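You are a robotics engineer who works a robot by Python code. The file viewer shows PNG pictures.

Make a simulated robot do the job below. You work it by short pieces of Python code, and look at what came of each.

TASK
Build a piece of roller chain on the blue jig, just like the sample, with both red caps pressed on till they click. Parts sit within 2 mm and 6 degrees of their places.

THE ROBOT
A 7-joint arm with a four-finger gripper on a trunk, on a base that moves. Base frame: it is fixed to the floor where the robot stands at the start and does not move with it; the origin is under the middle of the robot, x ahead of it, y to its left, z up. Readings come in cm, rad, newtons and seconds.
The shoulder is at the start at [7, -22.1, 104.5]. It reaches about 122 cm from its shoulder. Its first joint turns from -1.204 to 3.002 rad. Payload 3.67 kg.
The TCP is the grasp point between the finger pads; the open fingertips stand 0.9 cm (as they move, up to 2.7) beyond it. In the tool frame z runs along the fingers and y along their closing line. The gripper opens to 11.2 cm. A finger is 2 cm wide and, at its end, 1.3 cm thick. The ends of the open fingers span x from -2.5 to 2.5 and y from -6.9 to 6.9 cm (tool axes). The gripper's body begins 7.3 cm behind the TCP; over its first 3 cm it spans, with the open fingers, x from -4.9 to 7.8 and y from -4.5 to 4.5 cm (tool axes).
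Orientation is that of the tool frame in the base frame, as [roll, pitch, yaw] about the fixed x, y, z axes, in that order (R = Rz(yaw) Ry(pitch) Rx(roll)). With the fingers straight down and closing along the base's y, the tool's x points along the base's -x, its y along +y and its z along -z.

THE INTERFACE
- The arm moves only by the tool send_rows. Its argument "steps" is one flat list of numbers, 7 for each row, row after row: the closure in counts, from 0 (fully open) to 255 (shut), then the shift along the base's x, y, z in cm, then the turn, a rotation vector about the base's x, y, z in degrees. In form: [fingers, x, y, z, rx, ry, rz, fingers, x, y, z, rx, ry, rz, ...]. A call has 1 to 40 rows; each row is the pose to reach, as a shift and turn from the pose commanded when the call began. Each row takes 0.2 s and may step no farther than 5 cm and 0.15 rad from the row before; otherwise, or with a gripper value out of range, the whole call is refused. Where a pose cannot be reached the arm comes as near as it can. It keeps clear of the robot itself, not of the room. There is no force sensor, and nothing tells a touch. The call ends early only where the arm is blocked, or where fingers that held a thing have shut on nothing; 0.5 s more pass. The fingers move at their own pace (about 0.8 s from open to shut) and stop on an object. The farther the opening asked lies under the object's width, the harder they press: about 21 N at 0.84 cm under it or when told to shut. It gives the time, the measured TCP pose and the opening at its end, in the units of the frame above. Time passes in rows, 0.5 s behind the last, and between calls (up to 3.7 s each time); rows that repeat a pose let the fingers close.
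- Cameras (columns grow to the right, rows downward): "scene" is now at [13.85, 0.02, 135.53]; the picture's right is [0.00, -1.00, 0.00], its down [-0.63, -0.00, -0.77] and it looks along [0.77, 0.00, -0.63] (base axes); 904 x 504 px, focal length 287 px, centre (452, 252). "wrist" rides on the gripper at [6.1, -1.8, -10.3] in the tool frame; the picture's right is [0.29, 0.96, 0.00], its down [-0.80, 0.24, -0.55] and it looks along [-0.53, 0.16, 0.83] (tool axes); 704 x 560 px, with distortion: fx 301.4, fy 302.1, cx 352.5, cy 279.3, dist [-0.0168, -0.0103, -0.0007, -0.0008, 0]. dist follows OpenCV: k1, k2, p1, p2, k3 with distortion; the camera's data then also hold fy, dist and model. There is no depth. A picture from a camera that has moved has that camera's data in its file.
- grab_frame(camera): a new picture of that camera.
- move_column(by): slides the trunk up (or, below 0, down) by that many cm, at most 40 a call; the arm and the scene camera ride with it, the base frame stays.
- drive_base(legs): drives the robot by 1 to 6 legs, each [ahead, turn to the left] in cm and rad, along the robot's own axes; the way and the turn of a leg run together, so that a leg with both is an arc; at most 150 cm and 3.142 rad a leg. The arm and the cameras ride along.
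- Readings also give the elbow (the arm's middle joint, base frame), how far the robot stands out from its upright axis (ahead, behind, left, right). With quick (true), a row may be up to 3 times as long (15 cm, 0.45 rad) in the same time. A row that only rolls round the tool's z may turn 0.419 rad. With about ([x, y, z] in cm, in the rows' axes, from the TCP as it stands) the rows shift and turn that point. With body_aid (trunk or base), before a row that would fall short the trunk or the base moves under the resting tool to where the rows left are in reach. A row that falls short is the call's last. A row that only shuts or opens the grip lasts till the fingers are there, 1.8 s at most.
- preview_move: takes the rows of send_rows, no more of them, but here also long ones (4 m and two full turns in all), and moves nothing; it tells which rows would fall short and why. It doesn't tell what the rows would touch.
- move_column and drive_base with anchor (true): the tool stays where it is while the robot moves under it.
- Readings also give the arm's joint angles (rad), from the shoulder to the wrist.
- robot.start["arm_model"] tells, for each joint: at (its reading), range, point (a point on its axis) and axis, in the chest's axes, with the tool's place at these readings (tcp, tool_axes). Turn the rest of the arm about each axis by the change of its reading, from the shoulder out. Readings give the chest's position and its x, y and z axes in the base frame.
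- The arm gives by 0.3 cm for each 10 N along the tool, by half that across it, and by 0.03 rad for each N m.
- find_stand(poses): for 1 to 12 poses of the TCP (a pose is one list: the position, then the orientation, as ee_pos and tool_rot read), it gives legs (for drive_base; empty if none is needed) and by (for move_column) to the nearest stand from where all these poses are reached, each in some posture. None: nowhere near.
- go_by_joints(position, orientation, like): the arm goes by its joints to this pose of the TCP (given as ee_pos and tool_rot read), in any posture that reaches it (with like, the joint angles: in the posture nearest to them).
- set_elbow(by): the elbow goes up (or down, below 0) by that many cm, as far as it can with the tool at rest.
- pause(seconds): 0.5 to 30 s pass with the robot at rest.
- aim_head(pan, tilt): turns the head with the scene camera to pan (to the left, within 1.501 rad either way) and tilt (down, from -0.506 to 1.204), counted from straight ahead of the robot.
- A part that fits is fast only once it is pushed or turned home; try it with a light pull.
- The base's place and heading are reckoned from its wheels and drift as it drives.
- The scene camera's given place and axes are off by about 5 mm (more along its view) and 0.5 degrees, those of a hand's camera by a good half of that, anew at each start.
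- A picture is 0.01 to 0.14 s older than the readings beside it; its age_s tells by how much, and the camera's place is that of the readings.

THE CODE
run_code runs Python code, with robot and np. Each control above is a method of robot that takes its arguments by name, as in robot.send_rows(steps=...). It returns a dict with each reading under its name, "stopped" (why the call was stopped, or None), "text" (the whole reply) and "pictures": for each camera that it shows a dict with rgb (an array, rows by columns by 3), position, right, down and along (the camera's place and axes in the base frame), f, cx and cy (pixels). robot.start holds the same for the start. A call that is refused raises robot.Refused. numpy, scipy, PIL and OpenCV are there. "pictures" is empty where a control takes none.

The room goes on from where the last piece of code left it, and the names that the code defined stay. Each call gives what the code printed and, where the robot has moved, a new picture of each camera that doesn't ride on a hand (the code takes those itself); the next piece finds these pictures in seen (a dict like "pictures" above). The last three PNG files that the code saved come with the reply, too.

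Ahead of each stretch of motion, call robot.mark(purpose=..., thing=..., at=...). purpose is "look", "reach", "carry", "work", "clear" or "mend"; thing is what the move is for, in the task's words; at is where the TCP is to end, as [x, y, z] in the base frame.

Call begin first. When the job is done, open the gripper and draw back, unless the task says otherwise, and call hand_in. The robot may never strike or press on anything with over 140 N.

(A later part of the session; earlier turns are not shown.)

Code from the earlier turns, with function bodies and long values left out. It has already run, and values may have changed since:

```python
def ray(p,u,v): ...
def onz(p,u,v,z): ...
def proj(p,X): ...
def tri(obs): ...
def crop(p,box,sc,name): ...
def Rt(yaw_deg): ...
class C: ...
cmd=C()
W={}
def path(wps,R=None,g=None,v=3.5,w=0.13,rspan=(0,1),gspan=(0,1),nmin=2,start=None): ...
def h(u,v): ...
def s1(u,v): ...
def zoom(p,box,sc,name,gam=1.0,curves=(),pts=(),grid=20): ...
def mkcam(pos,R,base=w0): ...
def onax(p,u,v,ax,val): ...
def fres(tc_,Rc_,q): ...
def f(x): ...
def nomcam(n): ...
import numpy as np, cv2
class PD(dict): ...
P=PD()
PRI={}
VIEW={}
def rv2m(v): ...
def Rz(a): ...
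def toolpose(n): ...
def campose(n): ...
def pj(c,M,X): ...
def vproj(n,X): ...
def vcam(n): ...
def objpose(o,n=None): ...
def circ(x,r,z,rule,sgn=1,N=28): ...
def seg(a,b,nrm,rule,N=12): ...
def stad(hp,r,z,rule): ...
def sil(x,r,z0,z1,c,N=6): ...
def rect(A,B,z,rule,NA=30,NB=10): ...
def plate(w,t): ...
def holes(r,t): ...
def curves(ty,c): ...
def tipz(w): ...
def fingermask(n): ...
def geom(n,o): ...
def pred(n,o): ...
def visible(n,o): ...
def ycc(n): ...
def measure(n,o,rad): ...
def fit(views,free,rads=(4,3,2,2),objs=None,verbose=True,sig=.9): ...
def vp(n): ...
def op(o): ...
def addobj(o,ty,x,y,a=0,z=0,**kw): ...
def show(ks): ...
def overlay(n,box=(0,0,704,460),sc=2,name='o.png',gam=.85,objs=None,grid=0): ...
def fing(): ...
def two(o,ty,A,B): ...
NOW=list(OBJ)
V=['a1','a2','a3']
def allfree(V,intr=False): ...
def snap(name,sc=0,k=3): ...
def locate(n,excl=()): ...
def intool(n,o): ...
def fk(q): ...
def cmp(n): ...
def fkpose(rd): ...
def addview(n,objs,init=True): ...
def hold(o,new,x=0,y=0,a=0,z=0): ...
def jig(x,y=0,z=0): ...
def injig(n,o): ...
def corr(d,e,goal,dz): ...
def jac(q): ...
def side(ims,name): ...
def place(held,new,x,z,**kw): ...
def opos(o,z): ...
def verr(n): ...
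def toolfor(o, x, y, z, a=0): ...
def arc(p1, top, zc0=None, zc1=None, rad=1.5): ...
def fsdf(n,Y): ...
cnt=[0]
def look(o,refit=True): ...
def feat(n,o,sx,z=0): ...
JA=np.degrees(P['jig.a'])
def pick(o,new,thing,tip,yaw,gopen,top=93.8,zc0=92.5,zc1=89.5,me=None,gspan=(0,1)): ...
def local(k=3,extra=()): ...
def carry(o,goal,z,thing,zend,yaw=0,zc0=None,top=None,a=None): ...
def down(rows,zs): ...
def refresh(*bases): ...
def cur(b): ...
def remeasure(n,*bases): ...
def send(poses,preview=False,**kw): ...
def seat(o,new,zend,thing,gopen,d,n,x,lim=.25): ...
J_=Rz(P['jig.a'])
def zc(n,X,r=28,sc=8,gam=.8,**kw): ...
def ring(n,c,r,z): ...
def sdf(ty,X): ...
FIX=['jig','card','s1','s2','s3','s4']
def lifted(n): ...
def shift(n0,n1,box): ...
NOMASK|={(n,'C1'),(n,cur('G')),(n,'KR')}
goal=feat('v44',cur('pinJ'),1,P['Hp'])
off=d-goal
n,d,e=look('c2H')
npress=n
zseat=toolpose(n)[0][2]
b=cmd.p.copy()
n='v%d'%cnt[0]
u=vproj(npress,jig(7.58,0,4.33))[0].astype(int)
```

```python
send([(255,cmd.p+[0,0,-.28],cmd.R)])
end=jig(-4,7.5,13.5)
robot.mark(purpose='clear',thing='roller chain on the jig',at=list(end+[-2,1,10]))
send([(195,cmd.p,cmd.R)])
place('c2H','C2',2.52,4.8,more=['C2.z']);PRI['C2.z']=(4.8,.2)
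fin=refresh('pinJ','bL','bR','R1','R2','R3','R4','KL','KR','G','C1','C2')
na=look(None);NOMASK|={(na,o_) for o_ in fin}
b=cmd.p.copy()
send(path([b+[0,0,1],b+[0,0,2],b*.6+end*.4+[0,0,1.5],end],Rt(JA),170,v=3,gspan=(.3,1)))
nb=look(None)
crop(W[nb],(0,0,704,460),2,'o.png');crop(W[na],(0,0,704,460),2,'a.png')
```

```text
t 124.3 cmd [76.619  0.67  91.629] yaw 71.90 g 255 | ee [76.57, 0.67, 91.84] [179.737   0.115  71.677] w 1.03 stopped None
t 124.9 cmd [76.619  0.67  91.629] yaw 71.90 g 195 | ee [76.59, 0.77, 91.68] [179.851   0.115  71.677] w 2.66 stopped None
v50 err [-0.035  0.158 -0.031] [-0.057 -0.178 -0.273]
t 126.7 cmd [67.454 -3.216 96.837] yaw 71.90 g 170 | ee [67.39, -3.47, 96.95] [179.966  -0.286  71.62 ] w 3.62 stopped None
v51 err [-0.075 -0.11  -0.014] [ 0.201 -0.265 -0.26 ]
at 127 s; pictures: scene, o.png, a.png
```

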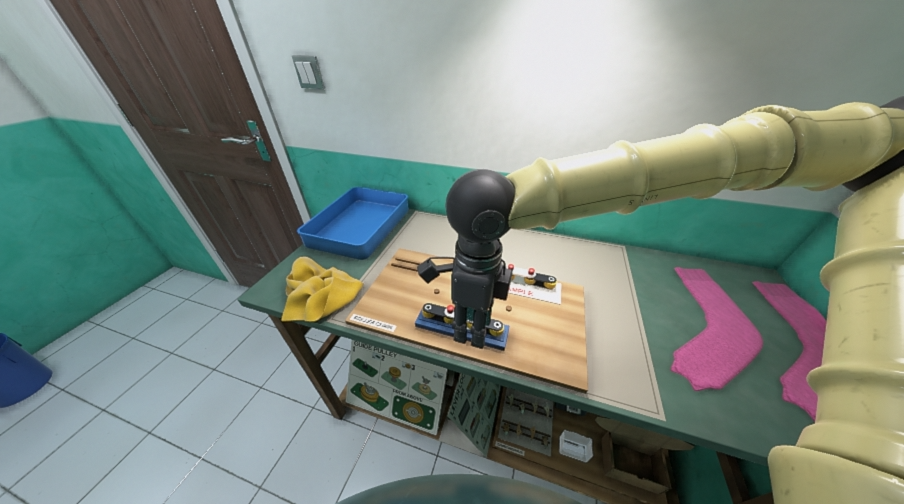

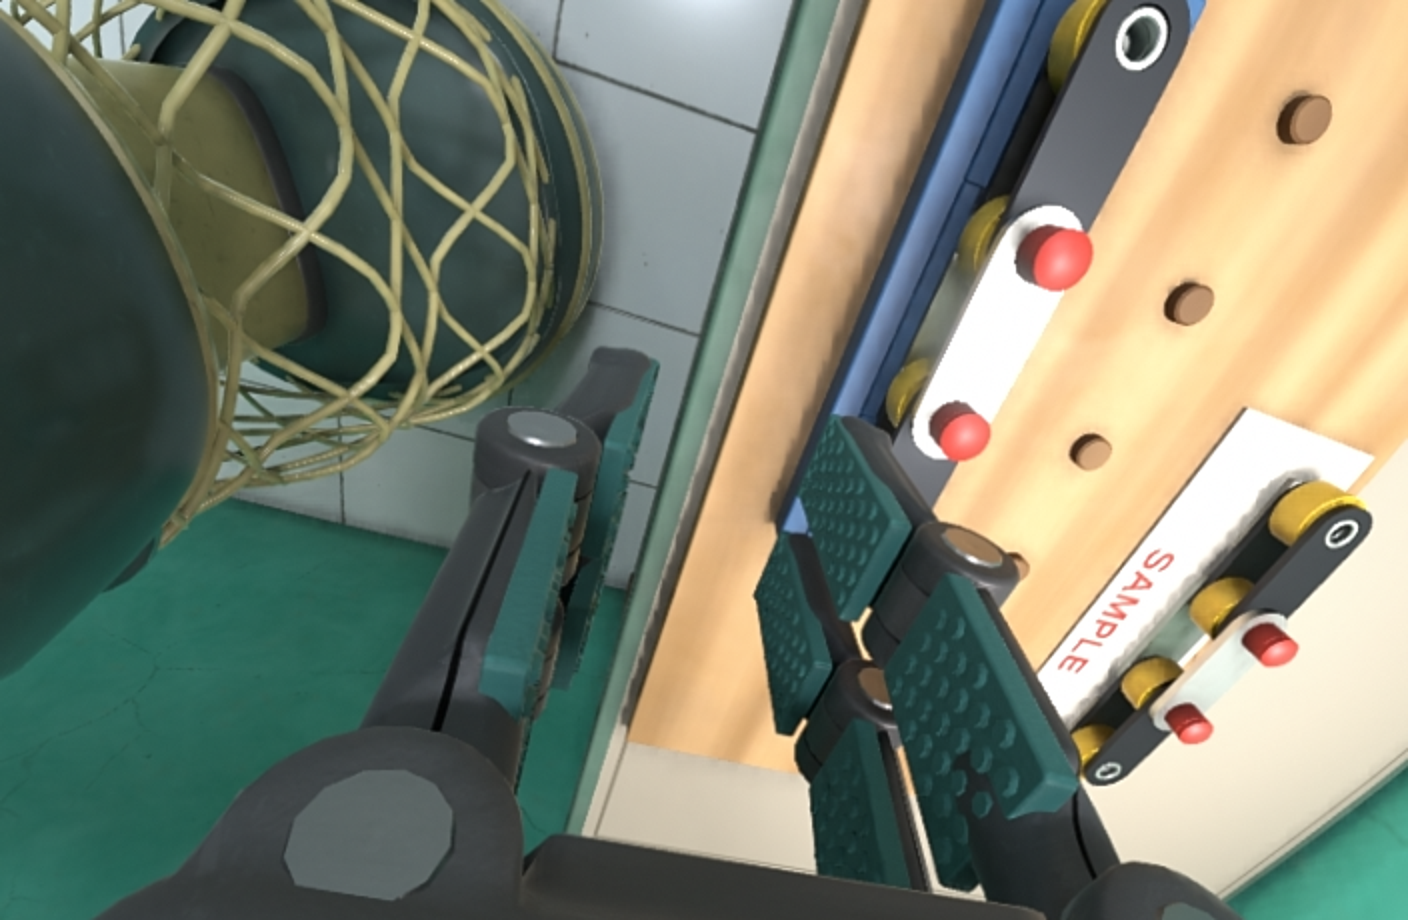

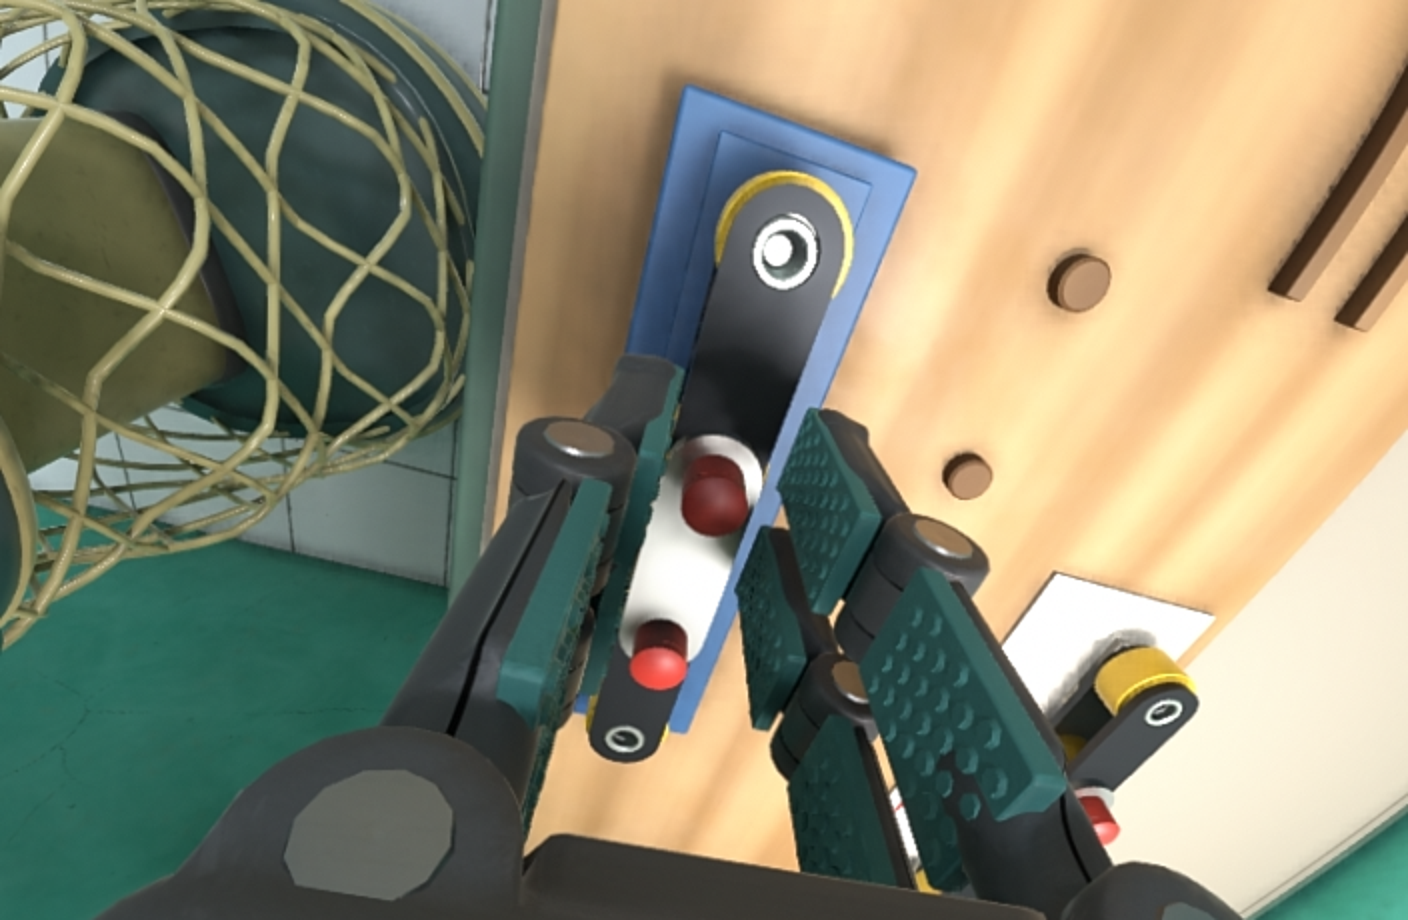

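```python
free=vp(na)+vp(nb)
for o_ in fin:
    for k in op(o_)+[o_+'.z']:PRI[k]=(P[k],.03 if k.endswith('.a') else .15);free.append(k)
fit([na,nb],free,rads=(3,2,2))
for o_ in fin:injig(nb,o_)
# the sample's caps and grey plate
cb=vcam(nb);A_=tri([(cb,*h(1277,650)),(vcam('v16'),547,360),(vcam('v24'),*h(1336,655))])[0];B_=tri([(cb,*h(1194,730)),(vcam('v26'),621.5,405.5),(vcam('v24'),*h(1212,768))])[0];print(A_,B_)
addobj('sc1','cap',A_[0],A_[1],0,A_[2]-P['z0']-1.2);addobj('sc2','cap',B_[0],B_[1],0,B_[2]-P['z0']-1.2);two('sg','gplate',A_,B_);P['sg.z']=P['sc1.z']-.45
sv=['a1','a3','b3v','v16','v24','v26','v28',nb];keep={k:VIEW[k] for k in sv}
for k in sv:VIEW[k]=['sc1','sc2','sg']
fit(sv,op('sc1')+op('sc2')+op('sg')+['sc1.z','sc2.z','sg.z'],rads=(4,3,2,2));VIEW.update(keep)
print('sample caps over plate',P['sc1.z']-P['sg.z'],P['sc2.z']-P['sg.z'],'over card',P['sc1.z']-P['cH'],P['sc2.z']-P['cH'])
print('built caps over plate',P[cur('C1')+'.z']-P[cur('G')+'.z'],P[cur('C2')+'.z']-P[cur('G')+'.z'],'over pocket floor',P[cur('C1')+'.z']-P['jH'],P[cur('C2')+'.z']-P['jH'])
overlay(nb,(420,0,620,260),5,'a.png')
```

```text
edges 934 median |r| 0.15 inliers 0.93
pinJ_31 in jig: [-0.014 -0.042  1.602] rot [ 0.     0.    -0.013]
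bL_32 in jig: [ 5.09  -0.021  2.032] rot [0.    0.    0.138]
bR_33 in jig: [-5.1    0.002  2.019] rot [0.    0.    0.482]
R1_34 in jig: [-7.577 -0.019  2.373] rot [0. 0. 0.]
R2_35 in jig: [-2.495  0.022  2.397] rot [0. 0. 0.]
R3_36 in jig: [ 2.489 -0.018  2.411] rot [0. 0. 0.]
R4_37 in jig: [ 7.633 -0.035  2.444] rot [0. 0. 0.]
KL_38 in jig: [ 5.133 -0.001  4.028] rot [ 0.     0.    -0.003]
KR_39 in jig: [-5.088  0.016  3.965] rot [0.    0.    0.273]
G_40 in jig: [ 0.005 -0.006  4.388] rot [0.    0.    0.382]
C1_41 in jig: [-2.499 -0.015  4.9  ] rot [0. 0. 0.]
C2_42 in jig: [ 2.567 -0.032  4.882] rot [0. 0. 0.]
[ 91.081 -14.491  88.031] [ 88.697 -18.481  88.648]
sg [ 91.081 -14.491  88.031] [ 88.697 -18.481  88.648] 4.689044870509258
edges 939 median |r| 0.18 inliers 0.81
sample caps over plate 0.6763215944737997 0.6911975754080233 over card 3.248052716290333 3.262928697224557
built caps over plate 0.5117371335542424 0.4932513508793912 over pocket floor 3.304577310770538 3.2860915280956866
at 127 s; pictures: a.png
```

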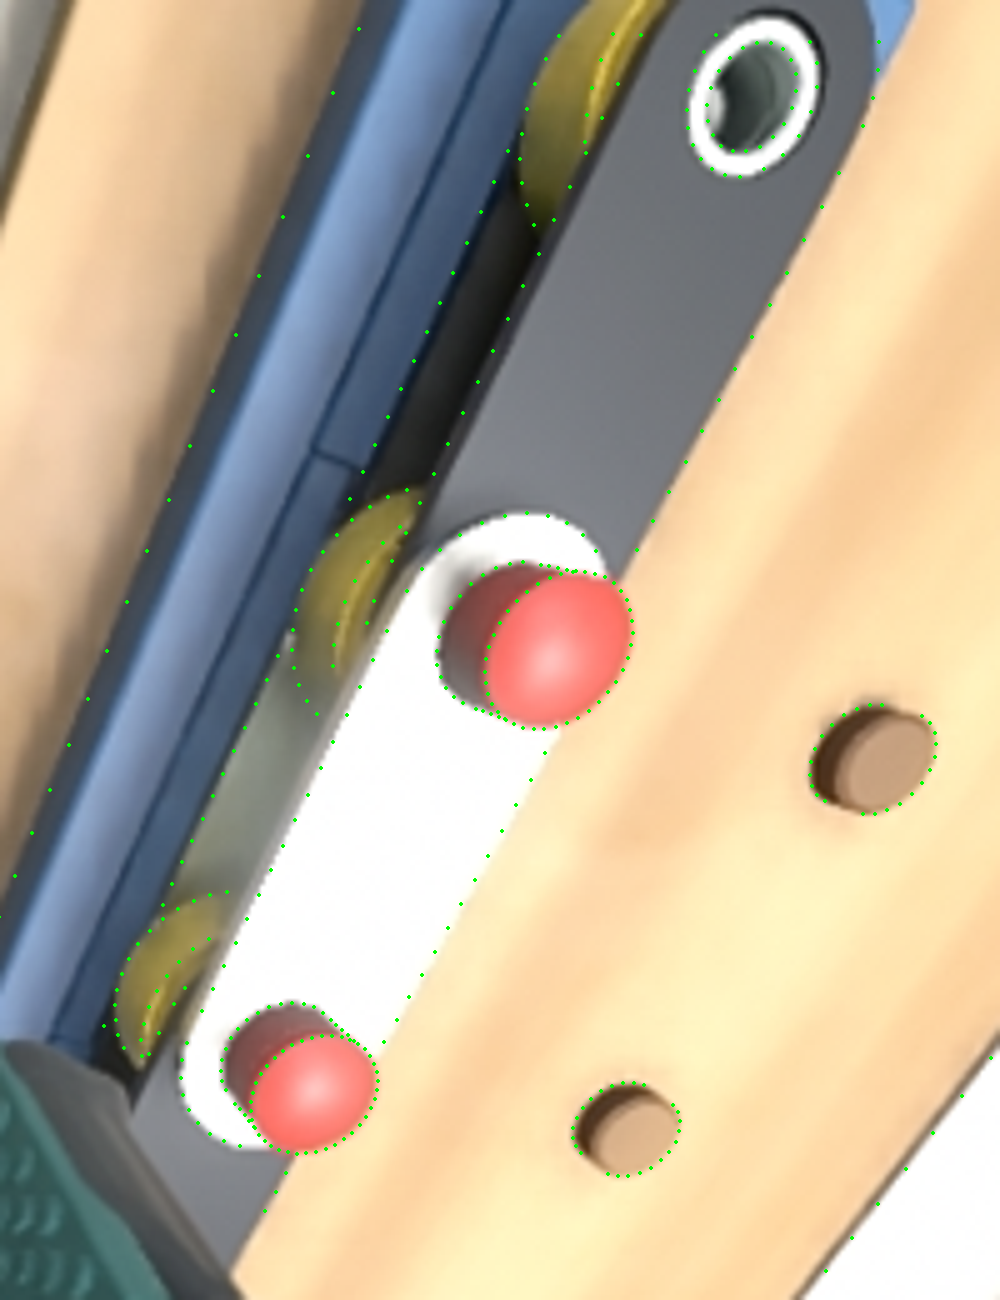

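```python
end2=np.array([66.,-2.,112.])
robot.mark(purpose='clear',thing='roller chain on the jig',at=list(end2))
send(path([end2],None,0,v=3.5))
pf=robot.grab_frame(camera='scene')['pictures']['scene'];crop(pf,(390,245,590,365),7,'a.png')
```

```text
t 128.4 cmd [ 66.  -2. 112.] yaw 71.90 g 0 | ee [66.04, -2.17, 111.98] [179.737  -0.057  71.505] w 11.2 stopped None
at 128 s; pictures: scene, a.png
```

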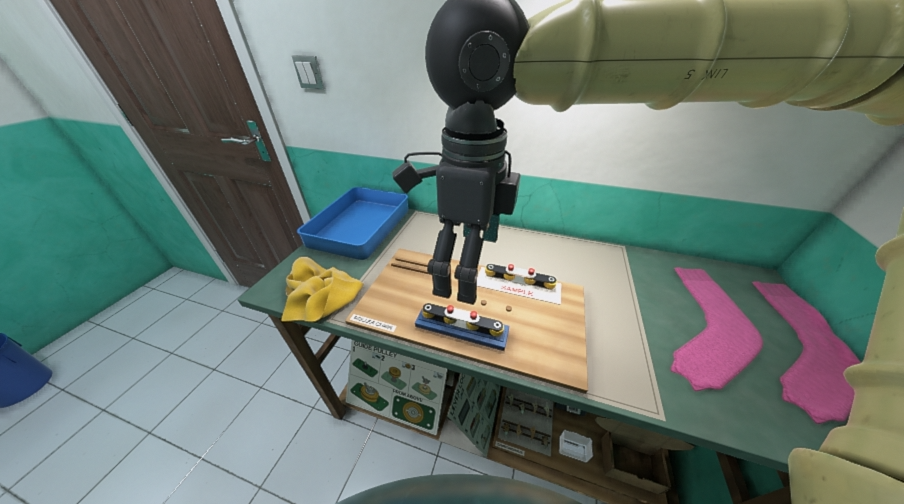

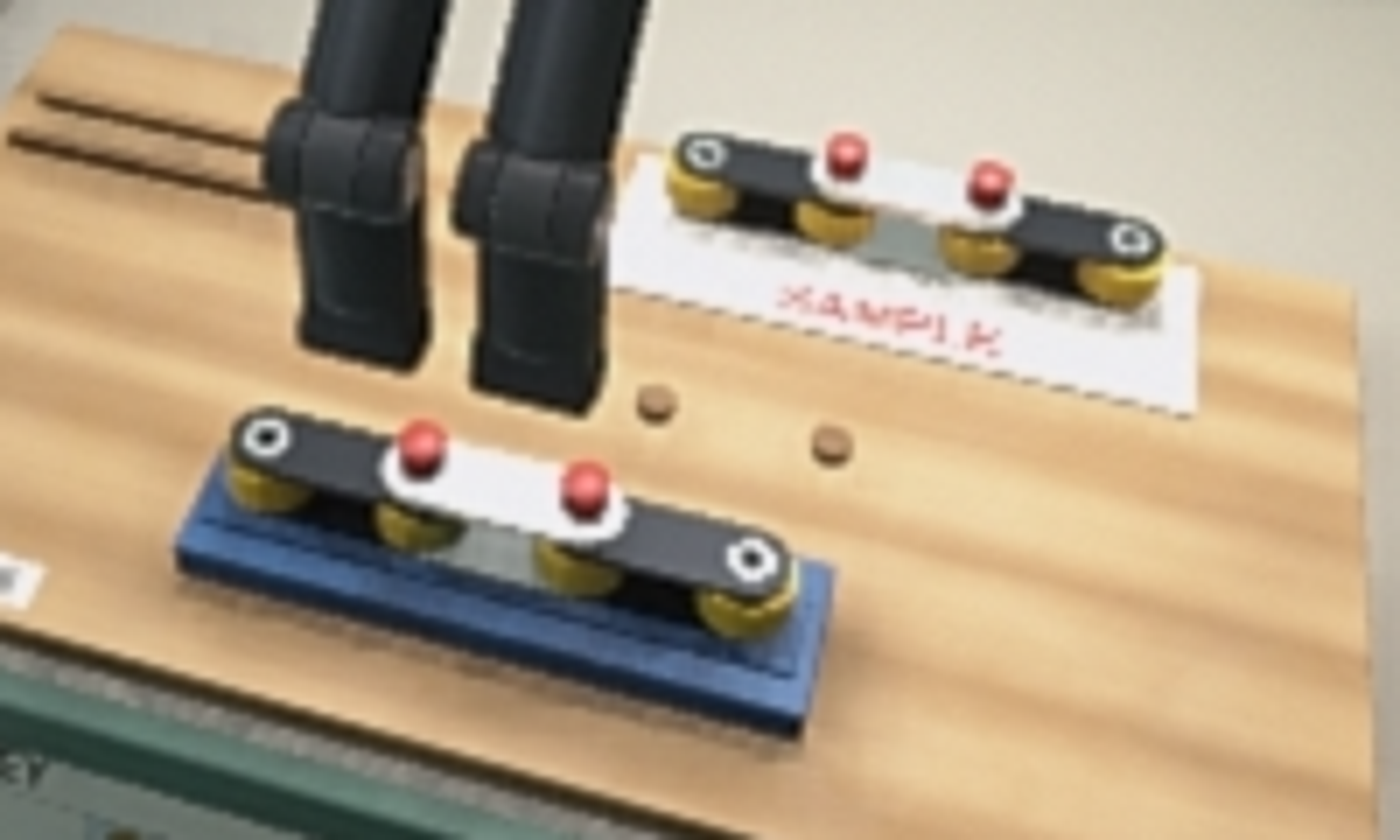

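Request:
hand_in()

```text
Handed in.
```

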